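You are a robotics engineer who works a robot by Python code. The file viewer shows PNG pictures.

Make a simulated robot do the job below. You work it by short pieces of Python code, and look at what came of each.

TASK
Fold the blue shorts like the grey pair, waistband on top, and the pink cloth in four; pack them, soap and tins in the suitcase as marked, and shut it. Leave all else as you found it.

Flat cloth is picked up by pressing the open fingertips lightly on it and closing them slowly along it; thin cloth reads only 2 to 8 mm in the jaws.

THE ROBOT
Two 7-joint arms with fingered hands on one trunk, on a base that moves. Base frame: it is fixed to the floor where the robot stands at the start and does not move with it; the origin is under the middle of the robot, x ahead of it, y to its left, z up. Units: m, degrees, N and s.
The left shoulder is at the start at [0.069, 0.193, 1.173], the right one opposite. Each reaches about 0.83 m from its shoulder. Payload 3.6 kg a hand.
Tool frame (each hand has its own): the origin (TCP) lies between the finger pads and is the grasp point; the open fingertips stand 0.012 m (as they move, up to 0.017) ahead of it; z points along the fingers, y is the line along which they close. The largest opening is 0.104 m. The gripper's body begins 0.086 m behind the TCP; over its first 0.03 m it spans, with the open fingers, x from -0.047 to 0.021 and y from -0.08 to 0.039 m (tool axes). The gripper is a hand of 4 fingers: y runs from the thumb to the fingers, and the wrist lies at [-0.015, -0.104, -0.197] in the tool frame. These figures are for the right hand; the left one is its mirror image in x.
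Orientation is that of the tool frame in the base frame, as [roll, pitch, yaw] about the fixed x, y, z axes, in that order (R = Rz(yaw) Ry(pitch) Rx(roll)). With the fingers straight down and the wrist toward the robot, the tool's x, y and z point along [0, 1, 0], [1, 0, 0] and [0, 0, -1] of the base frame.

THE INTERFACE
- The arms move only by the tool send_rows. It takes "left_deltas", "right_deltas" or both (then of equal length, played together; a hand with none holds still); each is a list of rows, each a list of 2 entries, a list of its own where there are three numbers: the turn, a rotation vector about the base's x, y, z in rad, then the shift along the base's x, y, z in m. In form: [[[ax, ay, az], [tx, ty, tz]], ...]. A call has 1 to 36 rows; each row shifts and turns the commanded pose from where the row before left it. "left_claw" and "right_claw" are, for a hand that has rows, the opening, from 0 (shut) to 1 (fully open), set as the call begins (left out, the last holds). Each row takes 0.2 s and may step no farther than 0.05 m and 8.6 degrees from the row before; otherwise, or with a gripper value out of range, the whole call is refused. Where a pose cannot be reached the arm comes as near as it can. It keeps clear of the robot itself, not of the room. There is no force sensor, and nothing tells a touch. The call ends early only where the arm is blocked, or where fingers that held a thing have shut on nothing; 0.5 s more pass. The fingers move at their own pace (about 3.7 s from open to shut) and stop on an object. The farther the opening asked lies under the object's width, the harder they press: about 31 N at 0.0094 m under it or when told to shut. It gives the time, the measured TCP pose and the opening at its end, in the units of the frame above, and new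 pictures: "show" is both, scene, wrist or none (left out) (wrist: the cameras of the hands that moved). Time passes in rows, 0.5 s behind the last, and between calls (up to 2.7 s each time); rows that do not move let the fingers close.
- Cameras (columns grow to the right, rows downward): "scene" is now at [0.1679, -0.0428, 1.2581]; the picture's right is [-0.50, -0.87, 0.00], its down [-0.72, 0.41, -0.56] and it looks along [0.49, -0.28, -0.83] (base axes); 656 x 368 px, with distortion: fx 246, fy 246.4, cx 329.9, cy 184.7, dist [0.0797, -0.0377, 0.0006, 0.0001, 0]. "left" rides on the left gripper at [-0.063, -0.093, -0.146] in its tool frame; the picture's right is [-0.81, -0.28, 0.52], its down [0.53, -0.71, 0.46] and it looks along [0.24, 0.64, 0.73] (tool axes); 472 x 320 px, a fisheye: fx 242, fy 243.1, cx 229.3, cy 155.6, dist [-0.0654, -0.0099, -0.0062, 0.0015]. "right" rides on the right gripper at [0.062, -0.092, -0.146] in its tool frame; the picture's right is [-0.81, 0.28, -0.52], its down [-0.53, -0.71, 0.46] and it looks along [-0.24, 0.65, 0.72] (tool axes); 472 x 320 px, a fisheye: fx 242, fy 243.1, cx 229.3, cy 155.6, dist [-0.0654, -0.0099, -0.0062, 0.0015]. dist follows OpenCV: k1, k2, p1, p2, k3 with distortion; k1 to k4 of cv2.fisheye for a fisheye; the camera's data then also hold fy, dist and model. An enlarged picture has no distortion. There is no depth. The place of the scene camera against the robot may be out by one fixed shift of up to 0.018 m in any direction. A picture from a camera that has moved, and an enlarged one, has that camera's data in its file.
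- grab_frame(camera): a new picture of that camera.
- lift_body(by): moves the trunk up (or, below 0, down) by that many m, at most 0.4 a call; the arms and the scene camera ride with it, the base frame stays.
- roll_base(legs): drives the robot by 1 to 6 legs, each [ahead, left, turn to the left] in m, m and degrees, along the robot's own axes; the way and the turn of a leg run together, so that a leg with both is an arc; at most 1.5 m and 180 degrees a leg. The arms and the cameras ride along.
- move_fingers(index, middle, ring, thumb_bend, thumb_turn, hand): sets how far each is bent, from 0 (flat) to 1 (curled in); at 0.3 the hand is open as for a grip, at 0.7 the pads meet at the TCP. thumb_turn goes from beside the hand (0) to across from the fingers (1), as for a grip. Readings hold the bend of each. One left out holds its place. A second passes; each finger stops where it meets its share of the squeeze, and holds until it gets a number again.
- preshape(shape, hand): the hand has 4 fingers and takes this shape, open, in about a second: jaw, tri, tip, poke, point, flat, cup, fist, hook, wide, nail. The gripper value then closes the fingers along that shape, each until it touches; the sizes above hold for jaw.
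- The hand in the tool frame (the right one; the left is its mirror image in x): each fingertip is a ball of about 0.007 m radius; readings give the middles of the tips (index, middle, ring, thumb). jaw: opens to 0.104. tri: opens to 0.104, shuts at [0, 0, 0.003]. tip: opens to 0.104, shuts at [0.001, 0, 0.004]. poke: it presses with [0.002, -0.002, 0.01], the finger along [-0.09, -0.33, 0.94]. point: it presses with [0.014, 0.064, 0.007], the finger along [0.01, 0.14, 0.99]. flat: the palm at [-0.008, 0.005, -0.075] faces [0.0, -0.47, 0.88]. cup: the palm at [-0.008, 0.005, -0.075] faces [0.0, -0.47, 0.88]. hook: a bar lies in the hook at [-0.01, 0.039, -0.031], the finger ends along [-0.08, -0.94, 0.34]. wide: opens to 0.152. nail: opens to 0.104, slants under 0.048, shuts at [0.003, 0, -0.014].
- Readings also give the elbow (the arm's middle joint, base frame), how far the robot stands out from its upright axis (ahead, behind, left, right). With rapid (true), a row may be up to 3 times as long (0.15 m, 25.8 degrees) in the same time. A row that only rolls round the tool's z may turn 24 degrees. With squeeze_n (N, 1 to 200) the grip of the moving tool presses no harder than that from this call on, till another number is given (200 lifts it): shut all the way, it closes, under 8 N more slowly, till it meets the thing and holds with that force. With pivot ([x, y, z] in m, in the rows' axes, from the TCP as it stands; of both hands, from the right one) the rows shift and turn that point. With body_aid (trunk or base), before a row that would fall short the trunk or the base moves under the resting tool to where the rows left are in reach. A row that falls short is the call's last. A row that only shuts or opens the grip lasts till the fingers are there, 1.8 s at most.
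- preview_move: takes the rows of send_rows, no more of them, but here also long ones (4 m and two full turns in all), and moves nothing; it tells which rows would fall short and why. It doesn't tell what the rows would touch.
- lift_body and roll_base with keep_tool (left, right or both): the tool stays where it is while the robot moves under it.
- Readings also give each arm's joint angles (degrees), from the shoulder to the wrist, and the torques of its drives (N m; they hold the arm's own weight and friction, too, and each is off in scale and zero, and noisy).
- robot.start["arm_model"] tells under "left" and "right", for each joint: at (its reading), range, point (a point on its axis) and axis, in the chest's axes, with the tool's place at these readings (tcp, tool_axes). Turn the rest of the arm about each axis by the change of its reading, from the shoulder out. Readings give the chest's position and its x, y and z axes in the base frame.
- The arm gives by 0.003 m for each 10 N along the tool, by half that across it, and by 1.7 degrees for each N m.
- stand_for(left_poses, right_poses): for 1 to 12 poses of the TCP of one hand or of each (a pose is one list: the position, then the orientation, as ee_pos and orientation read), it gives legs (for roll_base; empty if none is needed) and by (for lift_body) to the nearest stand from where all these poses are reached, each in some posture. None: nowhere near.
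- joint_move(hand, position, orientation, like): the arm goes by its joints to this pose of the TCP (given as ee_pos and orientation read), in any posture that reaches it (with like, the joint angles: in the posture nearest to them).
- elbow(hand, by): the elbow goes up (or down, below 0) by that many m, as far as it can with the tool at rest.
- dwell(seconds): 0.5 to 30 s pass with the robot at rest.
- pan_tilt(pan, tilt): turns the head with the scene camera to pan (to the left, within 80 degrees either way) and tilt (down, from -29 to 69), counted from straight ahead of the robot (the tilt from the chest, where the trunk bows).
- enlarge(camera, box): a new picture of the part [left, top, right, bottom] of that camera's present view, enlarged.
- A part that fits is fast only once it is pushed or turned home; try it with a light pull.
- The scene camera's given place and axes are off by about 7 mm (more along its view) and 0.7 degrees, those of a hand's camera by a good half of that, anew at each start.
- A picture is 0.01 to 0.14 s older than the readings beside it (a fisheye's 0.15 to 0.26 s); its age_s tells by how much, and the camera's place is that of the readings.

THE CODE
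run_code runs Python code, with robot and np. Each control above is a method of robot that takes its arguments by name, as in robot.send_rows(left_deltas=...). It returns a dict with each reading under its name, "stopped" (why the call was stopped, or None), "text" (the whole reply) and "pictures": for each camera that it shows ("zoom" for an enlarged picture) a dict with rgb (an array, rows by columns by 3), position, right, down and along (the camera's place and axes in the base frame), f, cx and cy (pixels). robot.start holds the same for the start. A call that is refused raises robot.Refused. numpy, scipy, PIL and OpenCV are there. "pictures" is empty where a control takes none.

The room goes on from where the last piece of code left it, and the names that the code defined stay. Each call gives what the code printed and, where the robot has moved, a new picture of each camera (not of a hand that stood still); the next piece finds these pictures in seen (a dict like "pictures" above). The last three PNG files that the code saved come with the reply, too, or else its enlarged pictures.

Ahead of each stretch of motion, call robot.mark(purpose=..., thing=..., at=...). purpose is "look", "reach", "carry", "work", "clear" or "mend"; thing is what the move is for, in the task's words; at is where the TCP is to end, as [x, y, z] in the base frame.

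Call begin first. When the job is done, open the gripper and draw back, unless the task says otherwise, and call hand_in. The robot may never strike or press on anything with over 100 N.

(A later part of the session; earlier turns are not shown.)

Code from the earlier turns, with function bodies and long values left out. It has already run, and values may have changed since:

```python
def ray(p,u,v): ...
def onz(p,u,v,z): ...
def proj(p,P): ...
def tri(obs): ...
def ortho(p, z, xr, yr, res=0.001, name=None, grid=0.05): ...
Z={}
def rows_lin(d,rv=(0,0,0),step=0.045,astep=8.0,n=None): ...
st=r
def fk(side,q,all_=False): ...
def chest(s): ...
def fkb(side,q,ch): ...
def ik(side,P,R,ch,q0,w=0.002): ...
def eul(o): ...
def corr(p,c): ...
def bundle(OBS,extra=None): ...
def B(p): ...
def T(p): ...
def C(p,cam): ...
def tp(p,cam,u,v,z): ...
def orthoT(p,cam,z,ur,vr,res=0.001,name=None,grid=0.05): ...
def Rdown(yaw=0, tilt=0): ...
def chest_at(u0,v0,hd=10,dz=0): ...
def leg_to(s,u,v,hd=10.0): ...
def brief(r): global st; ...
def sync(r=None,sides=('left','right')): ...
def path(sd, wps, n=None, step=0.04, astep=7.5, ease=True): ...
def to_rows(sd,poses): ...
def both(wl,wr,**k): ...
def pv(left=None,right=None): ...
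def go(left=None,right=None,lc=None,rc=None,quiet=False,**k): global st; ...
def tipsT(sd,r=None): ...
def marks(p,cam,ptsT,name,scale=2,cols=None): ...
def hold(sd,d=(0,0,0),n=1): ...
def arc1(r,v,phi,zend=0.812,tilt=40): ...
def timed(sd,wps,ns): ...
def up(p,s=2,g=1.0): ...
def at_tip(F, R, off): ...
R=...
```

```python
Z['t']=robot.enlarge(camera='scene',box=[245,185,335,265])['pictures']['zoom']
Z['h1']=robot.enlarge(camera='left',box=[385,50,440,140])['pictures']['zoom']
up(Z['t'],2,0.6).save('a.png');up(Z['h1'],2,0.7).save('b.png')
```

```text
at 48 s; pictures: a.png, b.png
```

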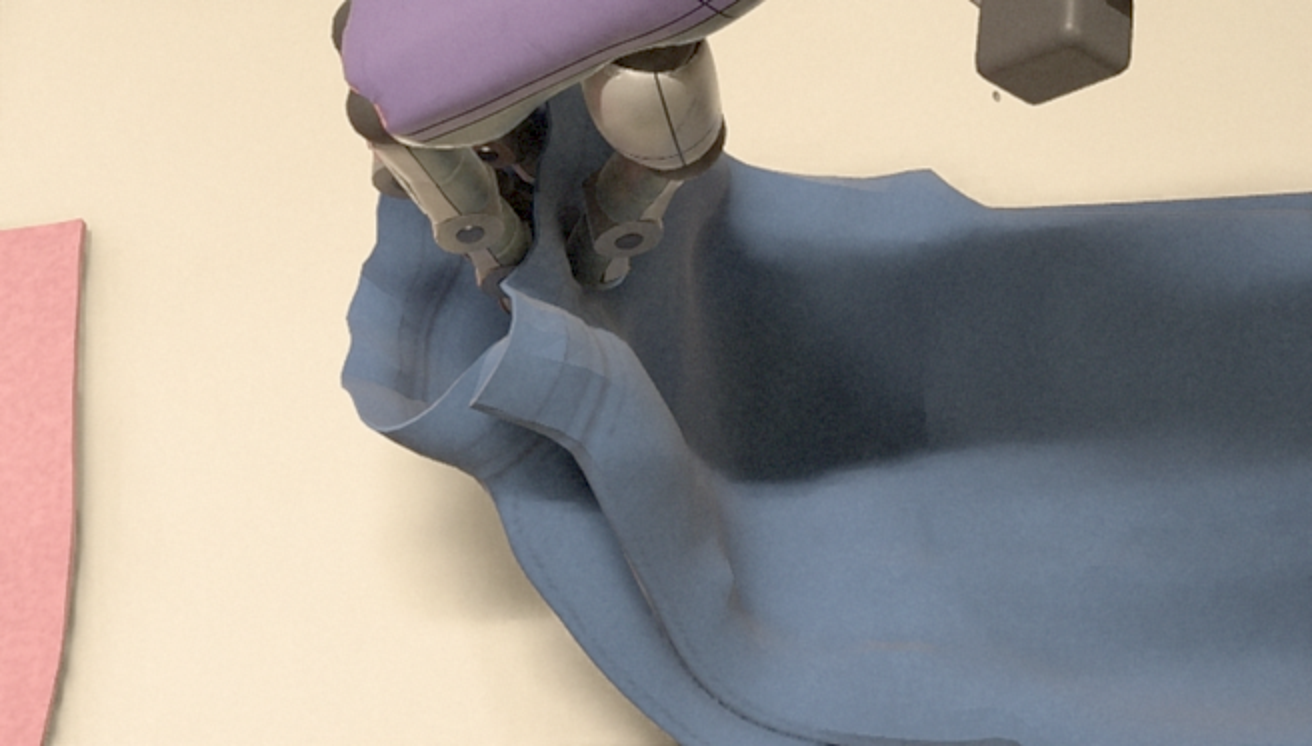

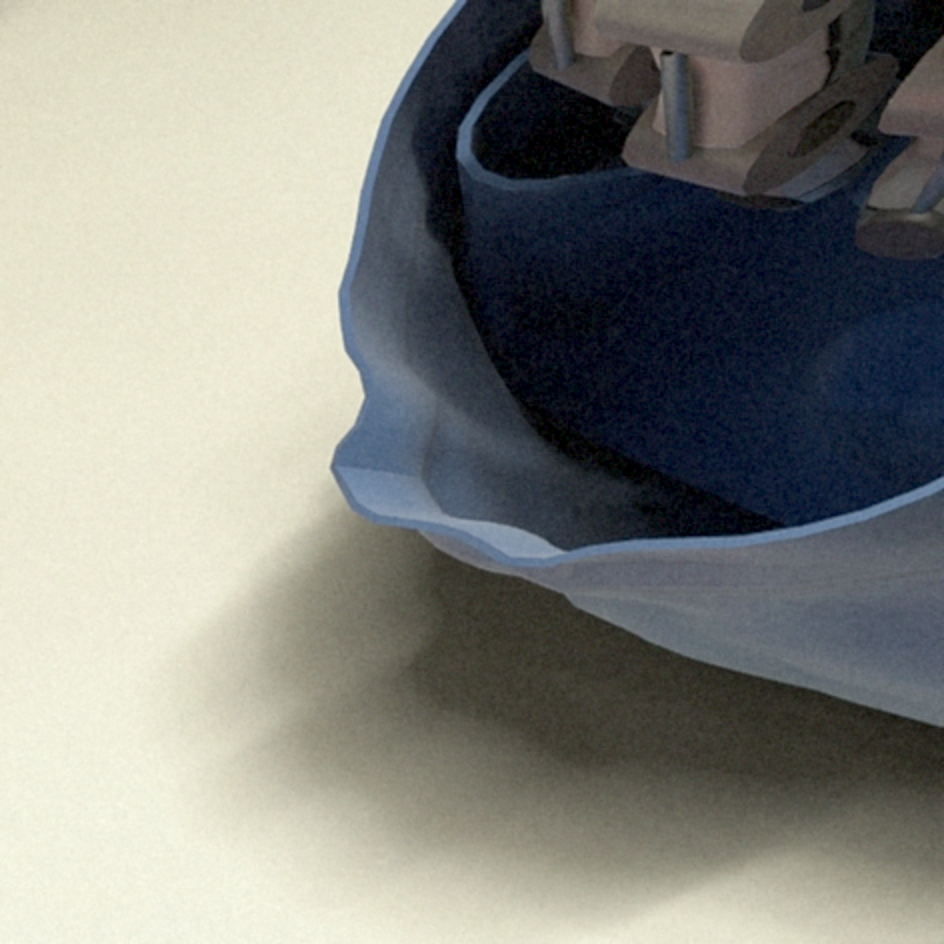

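```python
R=timed('right',[([0.577,-0.265,0.912],Rdown(90,12)),([0.577,-0.335,0.88],Rdown(90,20)),([0.577,-0.385,0.83],Rdown(90,25))],[3,3,4])
pv(None,R)
r=go(right=R)
Z['t']=robot.enlarge(camera='scene',box=[270,180,420,300])['pictures']['zoom']
Z['h1']=robot.enlarge(camera='left',box=[390,20,450,110])['pictures']['zoom']
up(Z['t'],2,0.7).save('a.png');up(Z['h1'],1,0.7).save('b.png')
orthoT(Z['t'],'scene',0.797,(0.40,0.72),(-0.55,-0.18),res=0.0005,name='c.png');
```

```text
every row is in reach
right fingertips at the last pose, as now bent (base frame): [[0.628, -0.274, 0.828], [0.646, -0.273, 0.826], [0.663, -0.274, 0.83], [0.636, -0.288, 0.824]]
right T [ 0.5773 -0.3859  0.8305] err mm [ 0.3 -0.9  0.5] deg [ 0.1 -0.1  0. ] open 0.0 bend [0.67, 0.7, 0.71, 0.66, 1.0]
   q [51.7, 35.6, -55.7, 60.1, 122.7, -65.0, -101.3] tau [13.76, 3.23, 4.54, 3.91, 1.11, -0.19, 0.2] elbow [ 0.3338 -0.6234  1.082 ] tips [[0.0072, 0.0062, 0.0052], [-0.0105, 0.0028, 0.0058], [-0.0283, 0.0005, 0.0005], [0.0017, -0.0099, 0.0017]]
t 50.0
at 50 s; pictures: scene, right, a.png, b.png, c.png
```

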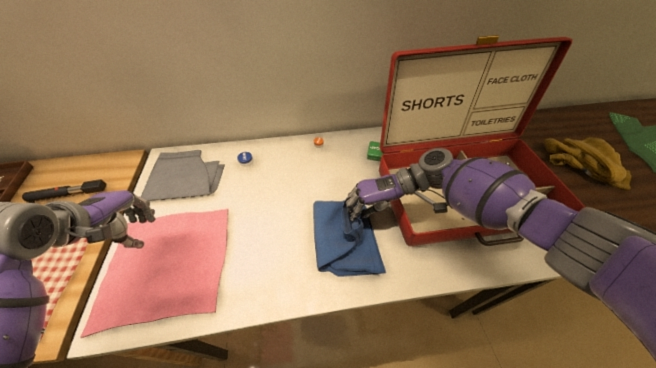

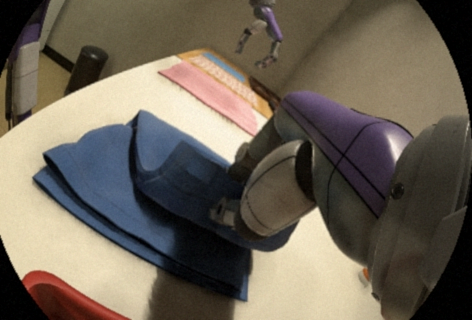

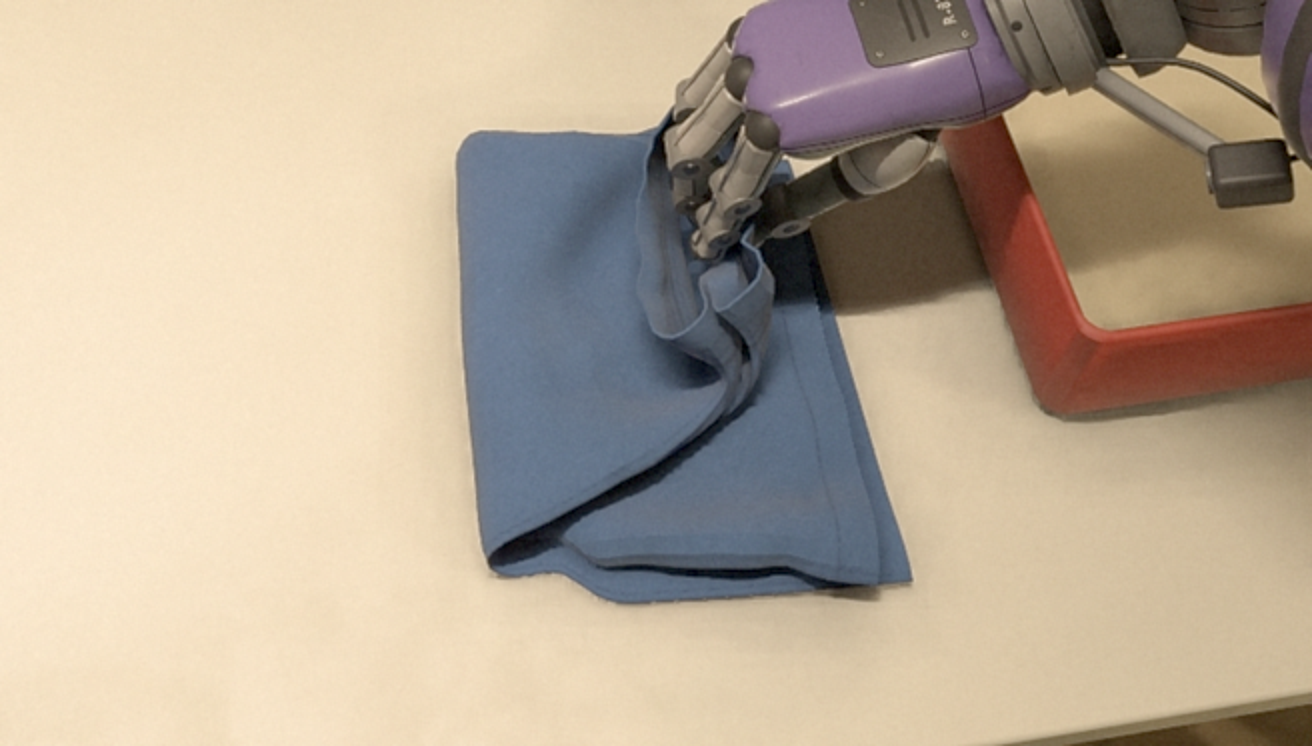

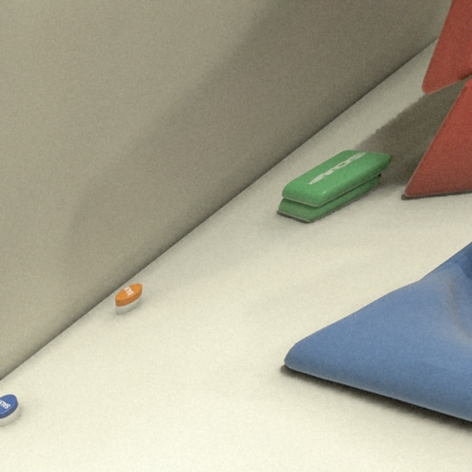

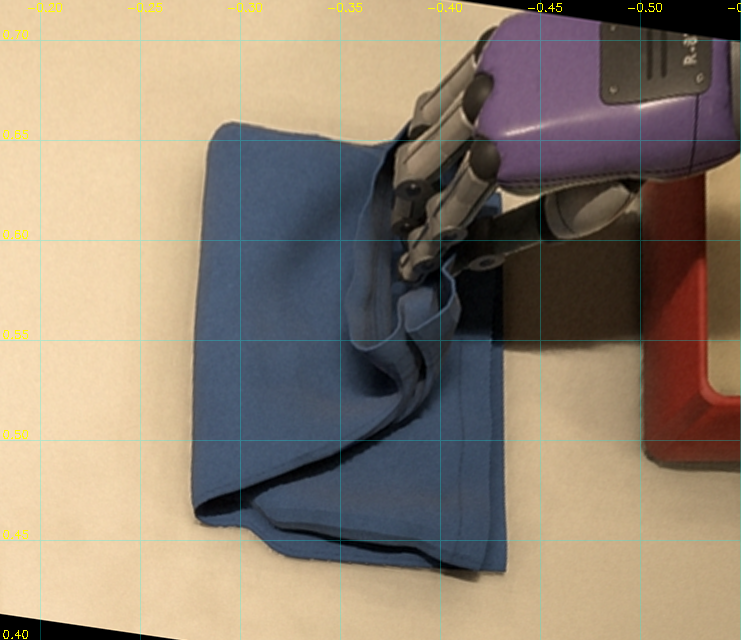

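```python
robot.mark(purpose='clear',thing='blue shorts',at=list(B([0.55,-0.46,0.92])))
R=timed('right',[([0.577,-0.395,0.825],Rdown(90,12)),([0.577,-0.452,0.825],Rdown(90,-8)),([0.575,-0.462,0.86],Rdown(88,-8)),([0.555,-0.47,0.91],Rdown(70,-4))],[4,5,2,3])
p=pv(None,R)
r=go(right=R,rc=0.24)
Z['t']=robot.enlarge(camera='scene',box=[270,180,420,300])['pictures']['zoom']
Z['h2']=robot.enlarge(camera='right',box=[80,90,280,290])['pictures']['zoom']
up(Z['t'],2,0.7).save('a.png');up(Z['h2'],2,0.7).save('b.png')
orthoT(Z['t'],'scene',0.797,(0.40,0.72),(-0.55,-0.18),res=0.0005,name='c.png');
```

```text
every row is in reach
right fingertips at the last pose, as now bent (base frame): [[0.623, -0.36, 0.905], [0.64, -0.366, 0.905], [0.656, -0.372, 0.91], [0.626, -0.377, 0.909]]
right T [ 0.5559 -0.4709  0.9111] err mm [ 0.9 -0.9  1.1] deg [ 0.  -0.2 -0.3] open 0.0252 bend [0.61, 0.61, 0.6, 0.6, 1.0]
   q [65.5, 60.1, -70.9, 100.8, 89.4, -51.4, -39.2] tau [11.97, 3.59, 6.37, 2.92, 0.63, 0.45, 0.15] elbow [ 0.3038 -0.7187  1.18  ] tips [[0.0061, 0.0193, 0.0044], [-0.0116, 0.0188, 0.0034], [-0.0279, 0.0199, -0.0005], [0.0004, -0.0205, 0.0035]]
t 53.3
at 53 s; pictures: scene, right, a.png, b.png, c.png
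```

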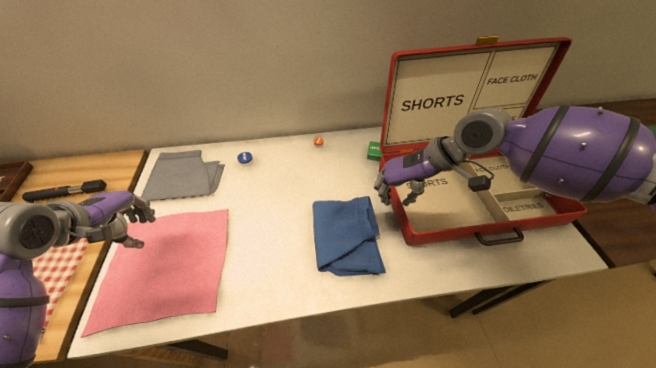

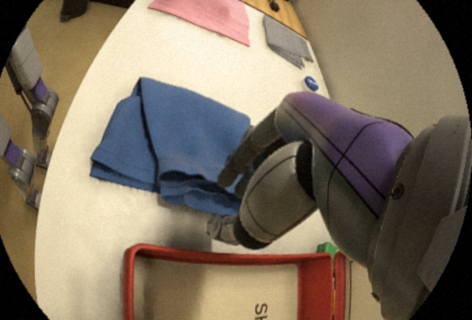

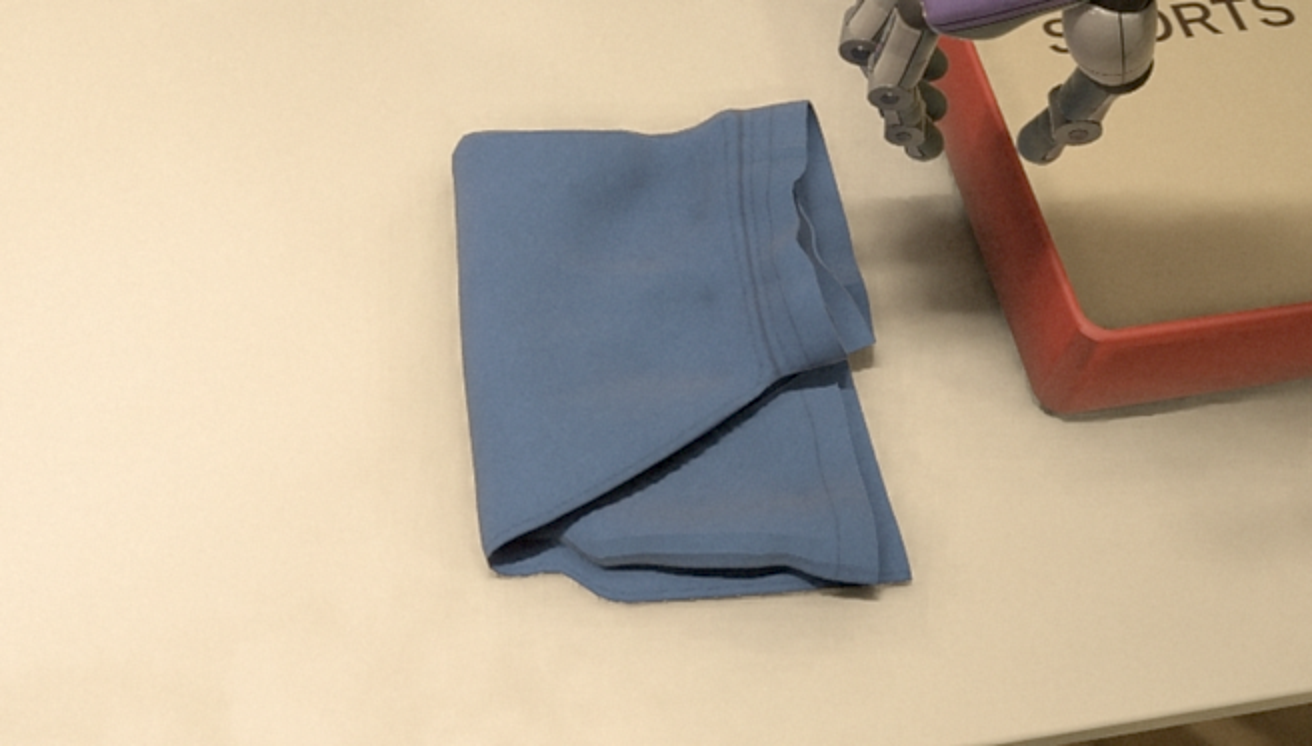

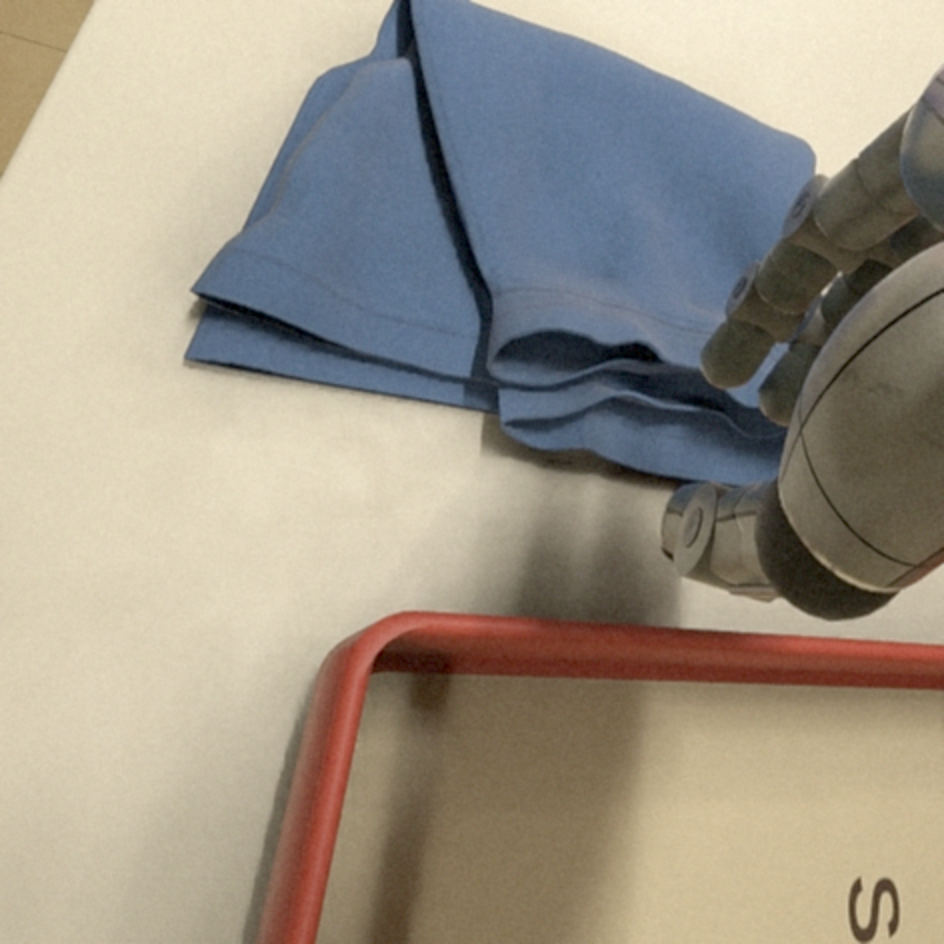

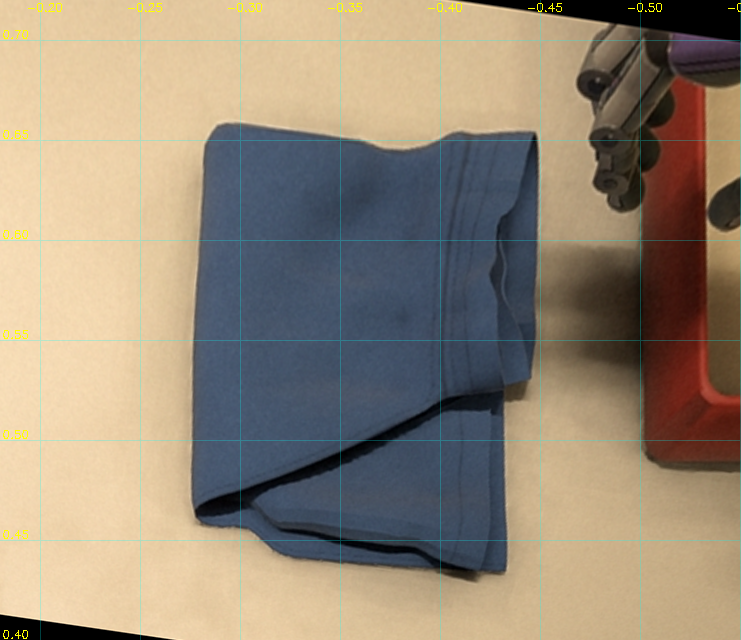

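```python
robot.mark(purpose='reach',thing='pink cloth, far corners',at=list(B([0.645,-0.022,0.795])))
lg=leg_to(st,0.13,0.07);print(lg)
r=robot.roll_base(legs=[lg],keep_tool='left');brief(r);sync()
PC=r['pictures']['scene']
orthoT(PC,'scene',0.786,(0.35,0.75),(-0.15,0.3),res=0.0005,name='a.png');
orthoT(Z['k1'],'scene',0.786,(0.35,0.75),(-0.15,0.3),res=0.0005,name='b.png');
```

```text
[0.0007959270470123678, 0.34211916495898237, 0.09999999999999964]
t 60.9 stopped None
left T [0.561  0.0751 0.9101] ori [180.0, 0.1, 99.7] open 0.0422 q [26.9, 0.2, -36.1, 110.5, -13.7, -90.5, 33.6] elbowT [0.2535 0.2569 0.986 ]
right T [ 0.5569 -0.1222  0.911 ] ori [-176.1, 0.2, 169.7] open 0.0252 q [65.5, 60.0, -70.9, 100.7, 89.5, -51.5, -39.4] elbowT [ 0.3046 -0.3685  1.18  ]
base [0.13   0.0847] 9.5 out [0.49, 0.26, 0.26, 0.52]
at 61 s; pictures: scene, right, left, a.png, b.png
```

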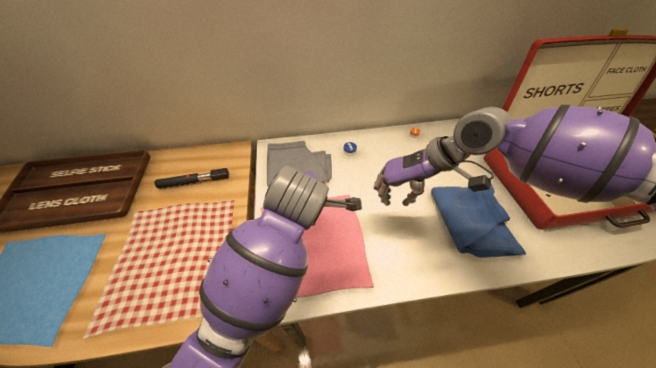

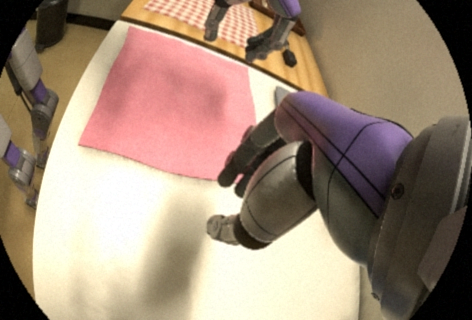

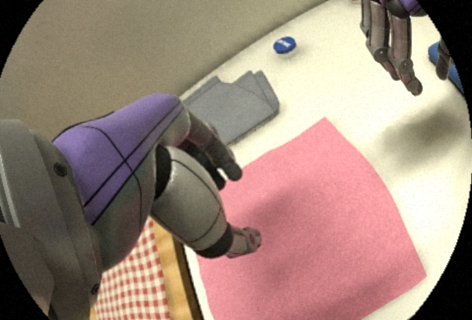

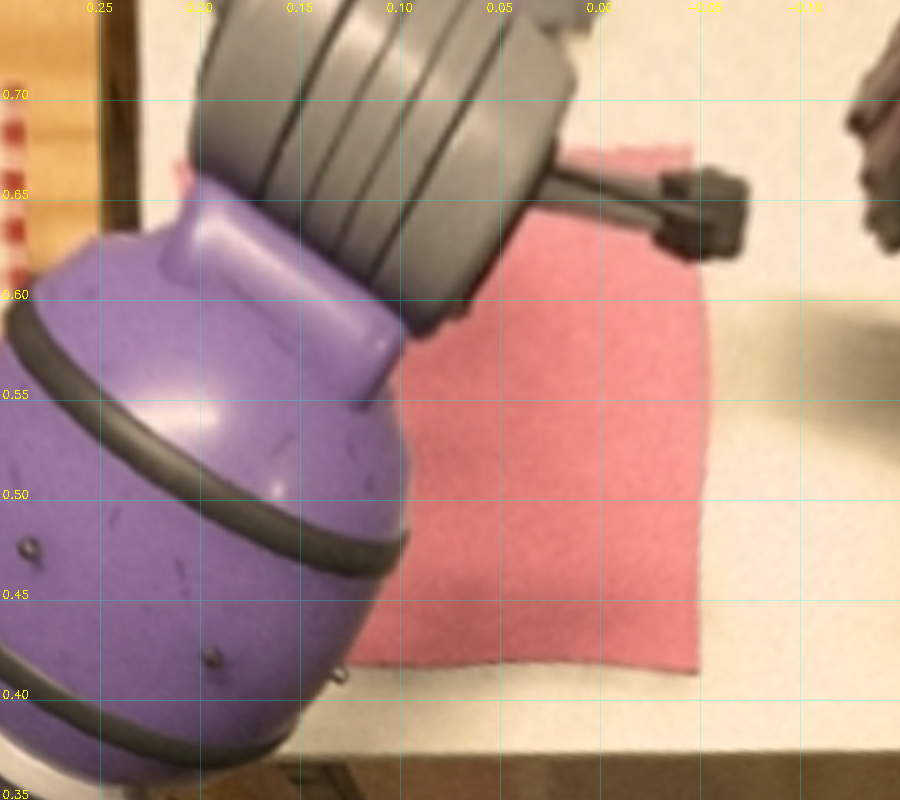

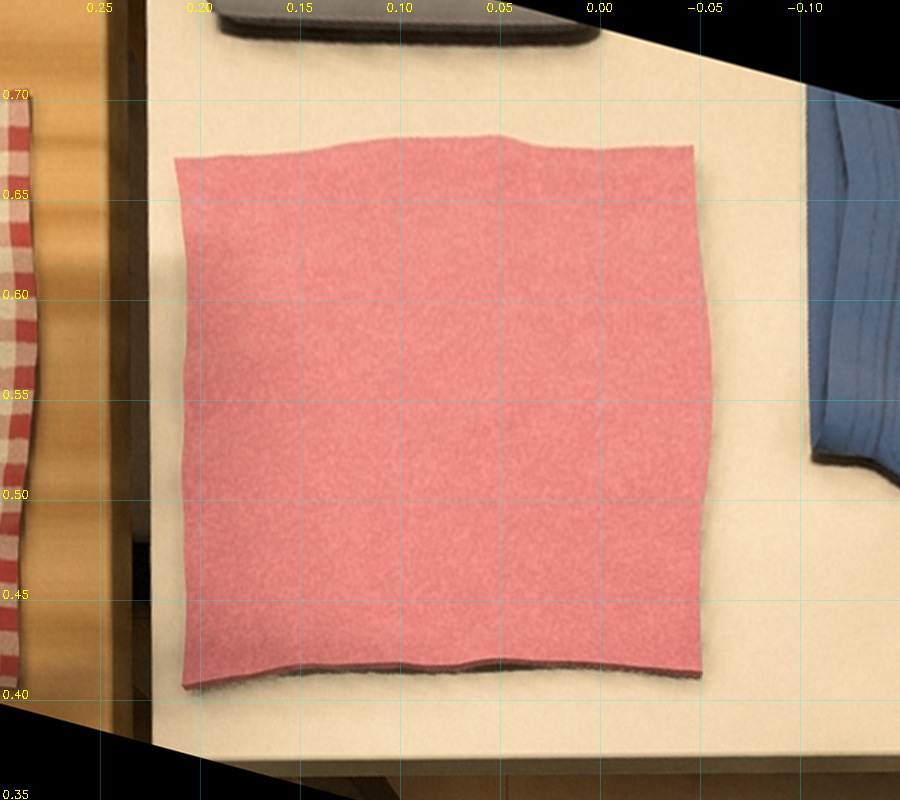

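```python
r=robot.grab_frame(camera='scene')
print({k:r[k] for k in r if k.endswith('ee_pos') or k.startswith('robot')})
Rp=Rdown(0,1.5)
wl=[([0.635,0.172,0.845],Rp),([0.645,0.184,0.806],Rp),([0.645,0.184,0.798],Rp)]
wr=[([0.635,-0.035,0.85],Rdown(14,1)),([0.649,-0.021,0.806],Rp),([0.649,-0.021,0.798],Rp)]
L=timed('left',wl,[8,3,2]);R=timed('right',wr,[8,3,2])
p=pv(L,R)
r=go(L,R,lc=0.33,rc=0.33,show='both')
print(tipsT('left'),tipsT('right'))
Z['h1']=robot.enlarge(camera='left',box=[170,120,320,270])['pictures']['zoom']
Z['h2']=robot.enlarge(camera='right',box=[150,120,300,270])['pictures']['zoom']
```

```text
{}
every row is in reach
left fingertips at the last pose, as now bent (base frame): [[0.632, 0.292, 0.795], [0.629, 0.309, 0.795], [0.627, 0.325, 0.799], [0.575, 0.288, 0.794]]
right fingertips at the last pose, as now bent (base frame): [[0.661, 0.101, 0.795], [0.663, 0.085, 0.795], [0.667, 0.068, 0.799], [0.623, 0.089, 0.795]]
left T [0.645  0.1843 0.7977] err mm [ 0.   0.3 -0.3] deg [-0.2  0.3  0.2] open 0.0318 bend [0.57, 0.57, 0.57, 0.58, 1.0]
   q [32.6, 14.9, -33.3, 85.0, 1.2, -60.8, 36.1] tau [13.46, -0.37, 2.18, 9.08, -0.18, 0.54, 0.06] elbow [0.282  0.3382 1.004 ] tips [[-0.0066, 0.0241, 0.0039], [0.0109, 0.0243, 0.0041], [0.0269, 0.0243, 0.0001], [0.0001, -0.0249, 0.0032]]
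right T [ 0.6486 -0.0206  0.7979] err mm [-0.4  0.4 -0.1] deg [ 0.2  0.2 -0.1] open 0.0348 bend [0.57, 0.57, 0.57, 0.56, 1.0]
   q [49.8, 27.4, -64.0, 83.6, 11.4, -57.9, 60.6] tau [13.53, 0.28, 4.67, 4.69, -0.36, 0.57, 0.25] elbow [ 0.3378 -0.2322  1.059 ] tips [[0.0064, 0.0236, 0.0038], [-0.0103, 0.0235, 0.0043], [-0.0281, 0.0256, 0.0001], [-0.0001, -0.0252, 0.0028]]
t 64.0
[[0.6692 0.1778 0.7943]
 [0.6693 0.1953 0.7941]
 [0.6692 0.2113 0.798 ]
 [0.6202 0.1843 0.794 ]] [[ 0.6723 -0.0143  0.7947]
 [ 0.6721 -0.031   0.7941]
 [ 0.6741 -0.0488  0.7983]
 [ 0.6234 -0.0207  0.7945]]
at 64 s; pictures: scene, right, left, 134_zoom.png, 135_zoom.png
```

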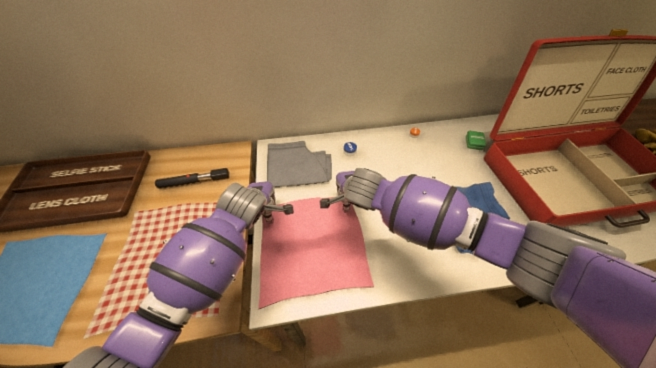

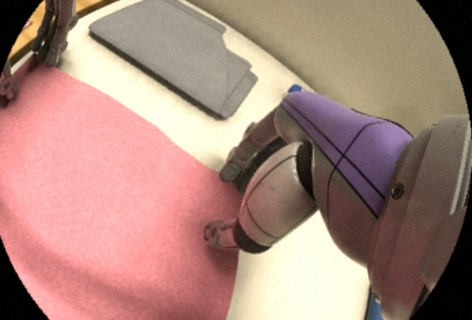

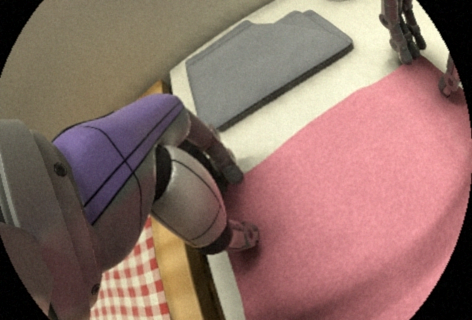

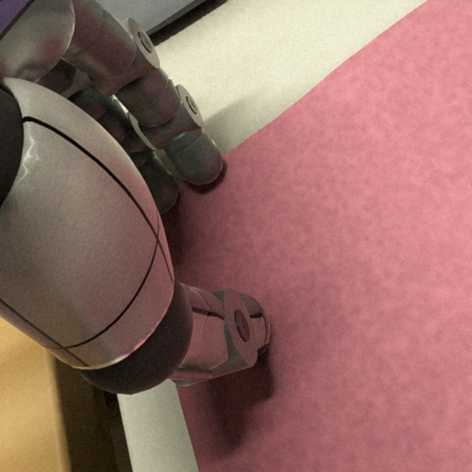

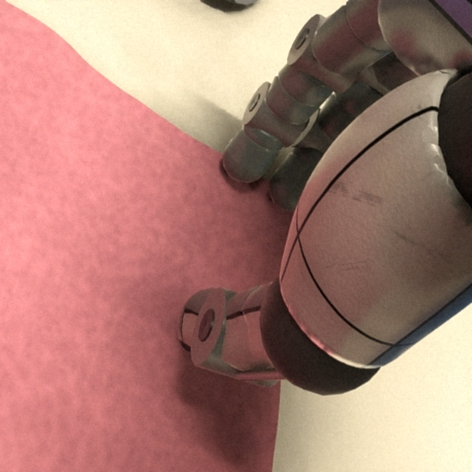

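```python
r=go(hold('left',(0,0,-0.005),2),hold('right',(0,0,-0.005),2))
```

```text
left T [0.645  0.184  0.7949] err mm [ 0.  -0.   1.9] deg [-0.2  0.2  0.2] open 0.0318 bend [0.57, 0.57, 0.57, 0.58, 1.0]
   q [32.6, 14.7, -33.3, 84.2, 1.0, -60.2, 36.1] tau [12.24, -0.29, 1.61, 6.36, 0.0, 0.34, 0.05] elbow [0.2828 0.337  1.004 ] tips [[-0.0066, 0.0241, 0.0039], [0.0109, 0.0243, 0.0041], [0.0269, 0.0243, 0.0001], [0.0001, -0.0248, 0.0025]]
right T [ 0.6488 -0.0207  0.7945] err mm [-0.2  0.3  1.5] deg [ 0.2  0.2 -0.1] open 0.0352 bend [0.57, 0.57, 0.57, 0.56, 1.0]
   q [49.6, 27.1, -64.0, 82.7, 11.2, -57.2, 60.6] tau [12.22, 0.72, 3.37, 4.29, 0.08, 0.31, 0.17] elbow [ 0.3371 -0.231   1.058 ] tips [[0.0064, 0.0236, 0.0038], [-0.0103, 0.0235, 0.0043], [-0.0281, 0.0256, 0.0001], [-0.0001, -0.0252, 0.0028]]
t 64.8
at 65 s; pictures: scene, right
```

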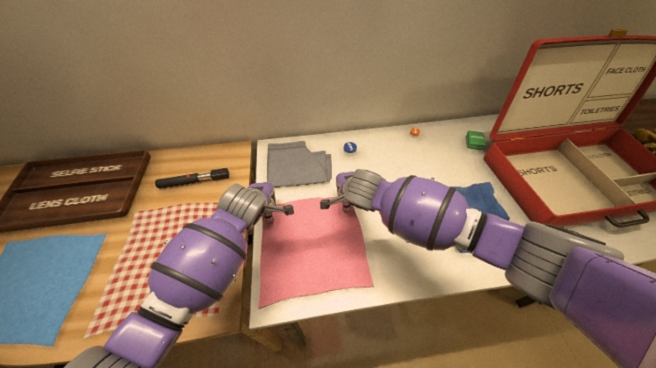

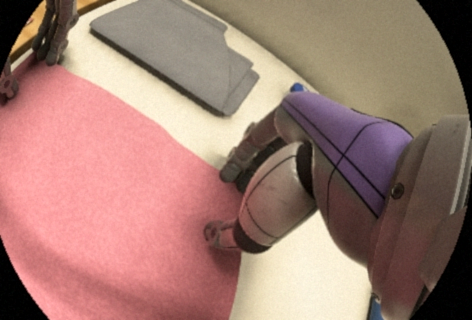

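```python
robot.mark(purpose='work',thing='pink cloth: first fold',at=list(B([0.455,-0.023,0.805])))
L=hold('left',(-0.014,0,0.0003),6);L+=[L[-1]]*2
R=hold('right',(-0.014,0,0.0003),6);R+=[R[-1]]*2
r=go(L,R,lc=0,rc=0)
Z['h1']=robot.enlarge(camera='left',box=[170,120,320,270])['pictures']['zoom']
Z['h2']=robot.enlarge(camera='right',box=[150,120,300,270])['pictures']['zoom']
```

```text
left T [0.6313 0.1833 0.7955] err mm [ 0.3 -0.7  2.2] deg [-0.3  0.1  0.2] open 0.0 bend [0.68, 0.71, 0.72, 0.7, 1.0]
   q [30.3, 15.4, -33.3, 87.7, 0.0, -61.2, 36.8] tau [9.33, 0.65, 1.48, 5.51, 0.01, 0.04, 0.06] elbow [0.2704 0.3412 0.999 ] tips [[-0.0069, 0.0055, 0.005], [0.0112, 0.0033, 0.005], [0.0274, -0.0006, 0.0001], [-0.0011, -0.0091, 0.0037]]
right T [ 0.6349 -0.0197  0.7956] err mm [-0.1  1.3  2.3] deg [ 0.3  0.1 -0.1] open 0.0 bend [0.7, 0.7, 0.72, 0.7, 1.0]
   q [48.0, 28.4, -63.9, 86.4, 9.9, -58.8, 61.8] tau [10.72, 1.44, 3.29, 3.27, 0.02, -0.13, 0.14] elbow [ 0.3287 -0.2377  1.055 ] tips [[0.0066, 0.003, 0.0038], [-0.0105, 0.0039, 0.0046], [-0.0273, 0.0001, 0.0014], [-0.0015, -0.0131, 0.0035]]
t 66.9
at 67 s; pictures: scene, right, left, 140_zoom.png, 141_zoom.png
```

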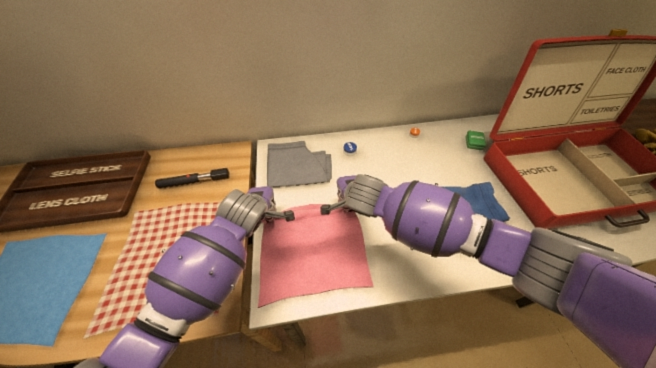

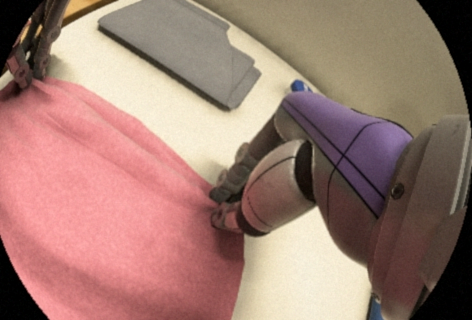

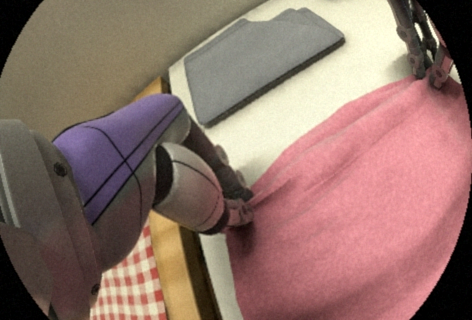

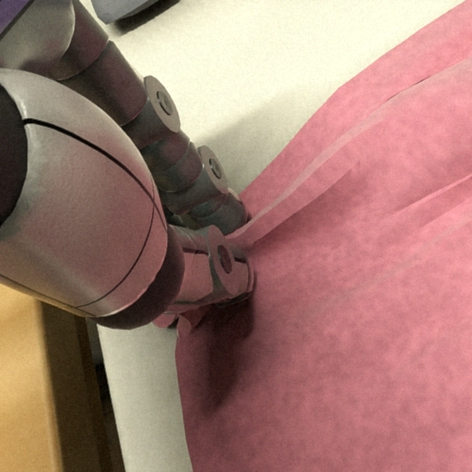

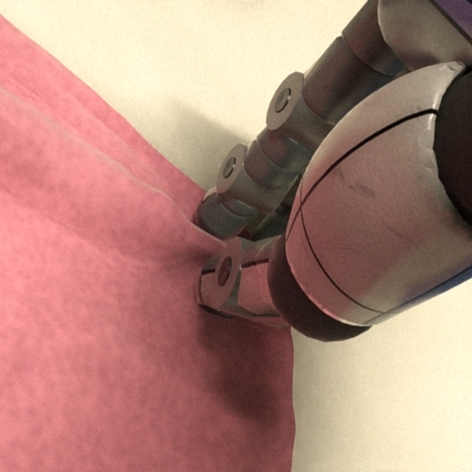

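```python
def arcwp(uc,r0,v0,v1,ue):
    return [([uc+r0*0.93,v0,0.818],Rdown(0,4)),([uc+r0*0.55,v0,0.858],Rdown(0,10)),([uc-0.005,(v0+v1)/2,0.872],Rdown(0,17)),([(uc+ue)/2-0.012,v1,0.846],Rdown(0,22)),([ue,v1,0.806],Rdown(0,22))]
L=timed('left',arcwp(0.539,0.092,0.184,0.182,0.461),[2,2,3,3,4])
R=timed('right',arcwp(0.545,0.090,-0.021,-0.024,0.469),[2,2,3,3,4])
p=pv(L,R)
if p['text'].startswith('every'):
    r=go(L,R)
    Z['t']=robot.enlarge(camera='scene',box=[235,200,405,320])['pictures']['zoom']
    Z['h1']=robot.enlarge(camera='left',box=[190,70,410,290])['pictures']['zoom']
    up(Z['t'],2).save('a.png');up(Z['h1'],1).save('b.png')
    orthoT(Z['t'],'scene',0.788,(0.35,0.65),(-0.12,0.28),res=0.0005,name='c.png');
```

```text
every row is in reach
left fingertips at the last pose, as now bent (base frame): [[0.43, 0.254, 0.803], [0.425, 0.27, 0.802], [0.417, 0.286, 0.805], [0.417, 0.257, 0.799]]
right fingertips at the last pose, as now bent (base frame): [[0.469, 0.066, 0.803], [0.473, 0.046, 0.804], [0.471, 0.031, 0.805], [0.459, 0.055, 0.798]]
left T [0.461  0.1819 0.8065] err mm [-0.  -0.1  0.5] deg [-0.1 -0.   0.2] open 0.0 bend [0.67, 0.71, 0.72, 0.7, 1.0]
   q [-8.3, 22.7, -34.7, 116.4, -46.0, -46.2, 63.7] tau [1.52, 0.7, 1.1, 8.08, -0.34, 0.1, 0.01] elbow [0.072  0.3793 1.003 ] tips [[-0.0069, 0.0055, 0.005], [0.0101, 0.003, 0.0042], [0.0267, -0.0006, -0.0001], [-0.0012, -0.0078, 0.004]]
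right T [ 0.4682 -0.0232  0.806 ] err mm [-0.8  0.8  0. ] deg [0.1 0.1 0.1] open 0.0 bend [0.69, 0.7, 0.72, 0.7, 1.0]
   q [21.5, 41.5, -71.9, 115.7, -41.4, -67.9, 90.7] tau [4.98, 2.7, 2.58, 5.67, -0.5, -0.17, 0.12] elbow [ 0.1994 -0.2971  1.035 ] tips [[0.006, 0.003, 0.0037], [-0.0121, 0.0035, 0.0051], [-0.0273, 0.0001, 0.0014], [-0.0021, -0.0104, 0.0039]]
t 70.7
at 71 s; pictures: scene, right, left, a.png, b.png, c.png
```

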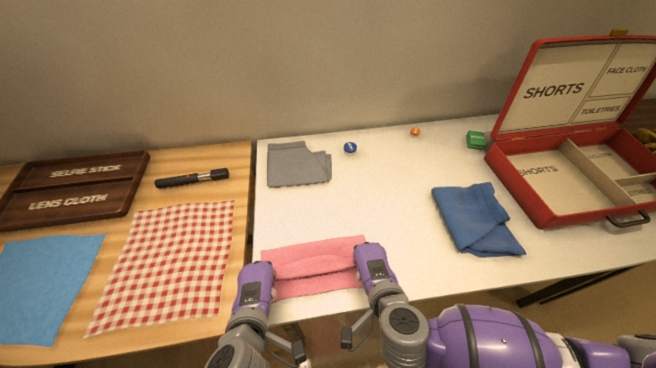

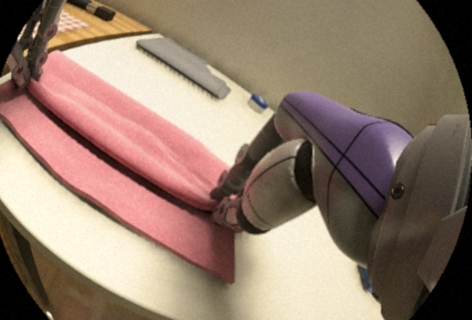

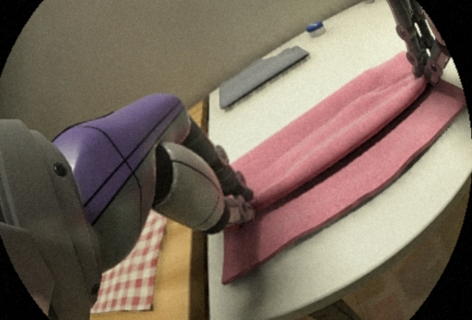

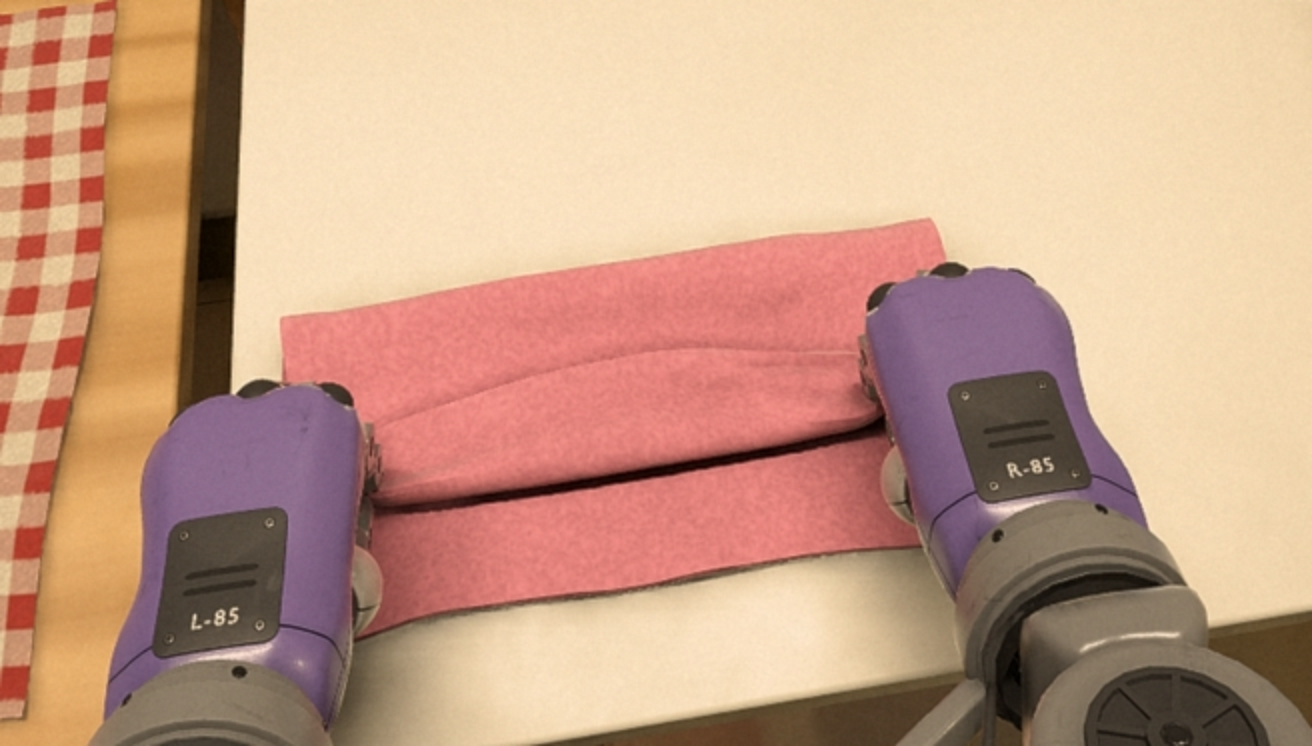

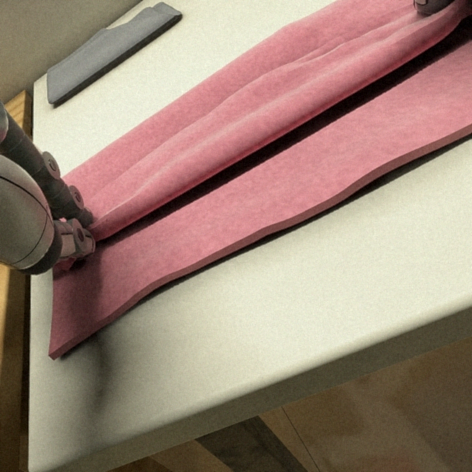

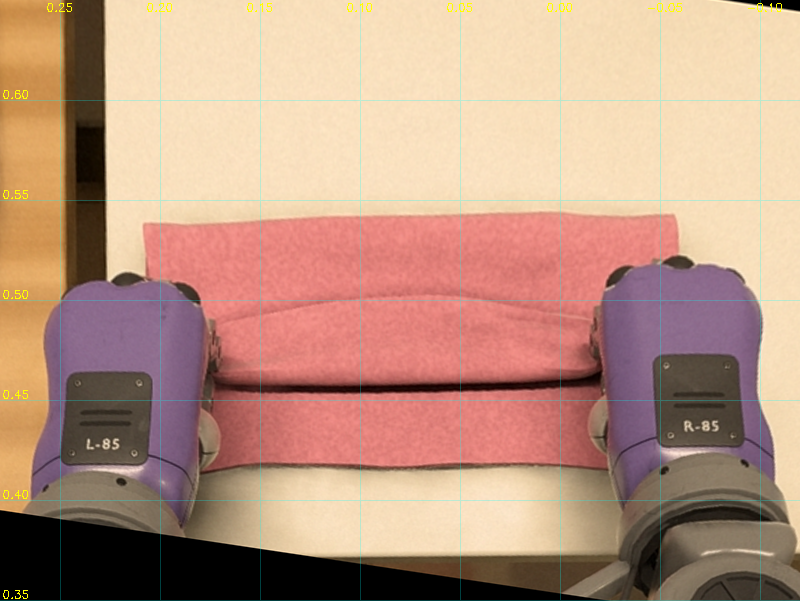

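```python
oL=[0.002,0.024,0.004];oR=[-0.002,0.024,0.004]
Ra=Rdown(0,-8);Rb=Rdown(0,-12)
def sweepwp(u0,v,o):
    return [(at_tip([u0+0.020,v,0.803],Rdown(0,2),o),Rdown(0,2)),(at_tip([u0+0.018,v,0.7965],Ra,o),Ra),(at_tip([u0-0.018,v,0.7965],Rb,o),Rb),(at_tip([u0-0.054,v,0.799],Rb,o),Rb)]
L=timed('left',sweepwp(0.467,0.182,oL),[4,2,3,4]);R=timed('right',sweepwp(0.473,-0.024,oR),[4,2,3,4])
p=pv(L,R)
if p['text'].startswith('every'):
    r=go(L,R,lc=0.33,rc=0.33)
    Z['t']=robot.enlarge(camera='scene',box=[235,200,405,320])['pictures']['zoom']
    Z['h1']=robot.enlarge(camera='left',box=[190,50,410,270])['pictures']['zoom']
    up(Z['t'],1).save('a.png');up(Z['h1'],1).save('b.png')
    orthoT(r['pictures'].get('left') or robot.grab_frame(camera='left')['pictures']['left'],'left',0.788,(0.35,0.65),(-0.12,0.28),res=0.0005,name='c.png');
```

```text
every row is in reach
left fingertips at the last pose, as now bent (base frame): [[0.358, 0.239, 0.801], [0.353, 0.255, 0.802], [0.348, 0.272, 0.808], [0.345, 0.243, 0.805]]
right fingertips at the last pose, as now bent (base frame): [[0.395, 0.054, 0.803], [0.399, 0.035, 0.802], [0.399, 0.02, 0.807], [0.384, 0.044, 0.806]]
left T [0.3904 0.1802 0.8075] err mm [ 0.1  0.2 -0.4] deg [-0.1 -0.2  0.2] open 0.0355 bend [0.57, 0.57, 0.57, 0.56, 1.0]
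   q [0.5, 25.1, -35.8, 126.9, -5.7, -82.3, 43.6] tau [3.89, 0.66, 0.71, 8.12, -0.09, 0.36, 0.03] elbow [0.1166 0.3907 0.997 ] tips [[-0.0055, 0.0244, 0.0037], [0.0105, 0.0244, 0.0029], [0.0281, 0.0243, -0.0003], [-0.0006, -0.0248, 0.0032]]
right T [ 0.3962 -0.022   0.8077] err mm [-0.2 -0.  -0.2] deg [-0.1  0.  -0. ] open 0.0352 bend [0.57, 0.57, 0.57, 0.56, 1.0]
   q [28.3, 43.1, -67.7, 126.2, 4.7, -82.2, 72.9] tau [6.57, 1.9, 2.81, 5.68, -0.21, 0.12, 0.18] elbow [ 0.2296 -0.3045  1.048 ] tips [[0.0066, 0.0243, 0.0041], [-0.0105, 0.0241, 0.0038], [-0.0282, 0.0254, -0.0001], [0.0, -0.0257, 0.003]]
t 73.8
at 74 s; pictures: scene, right, left, a.png, b.png, c.png
```

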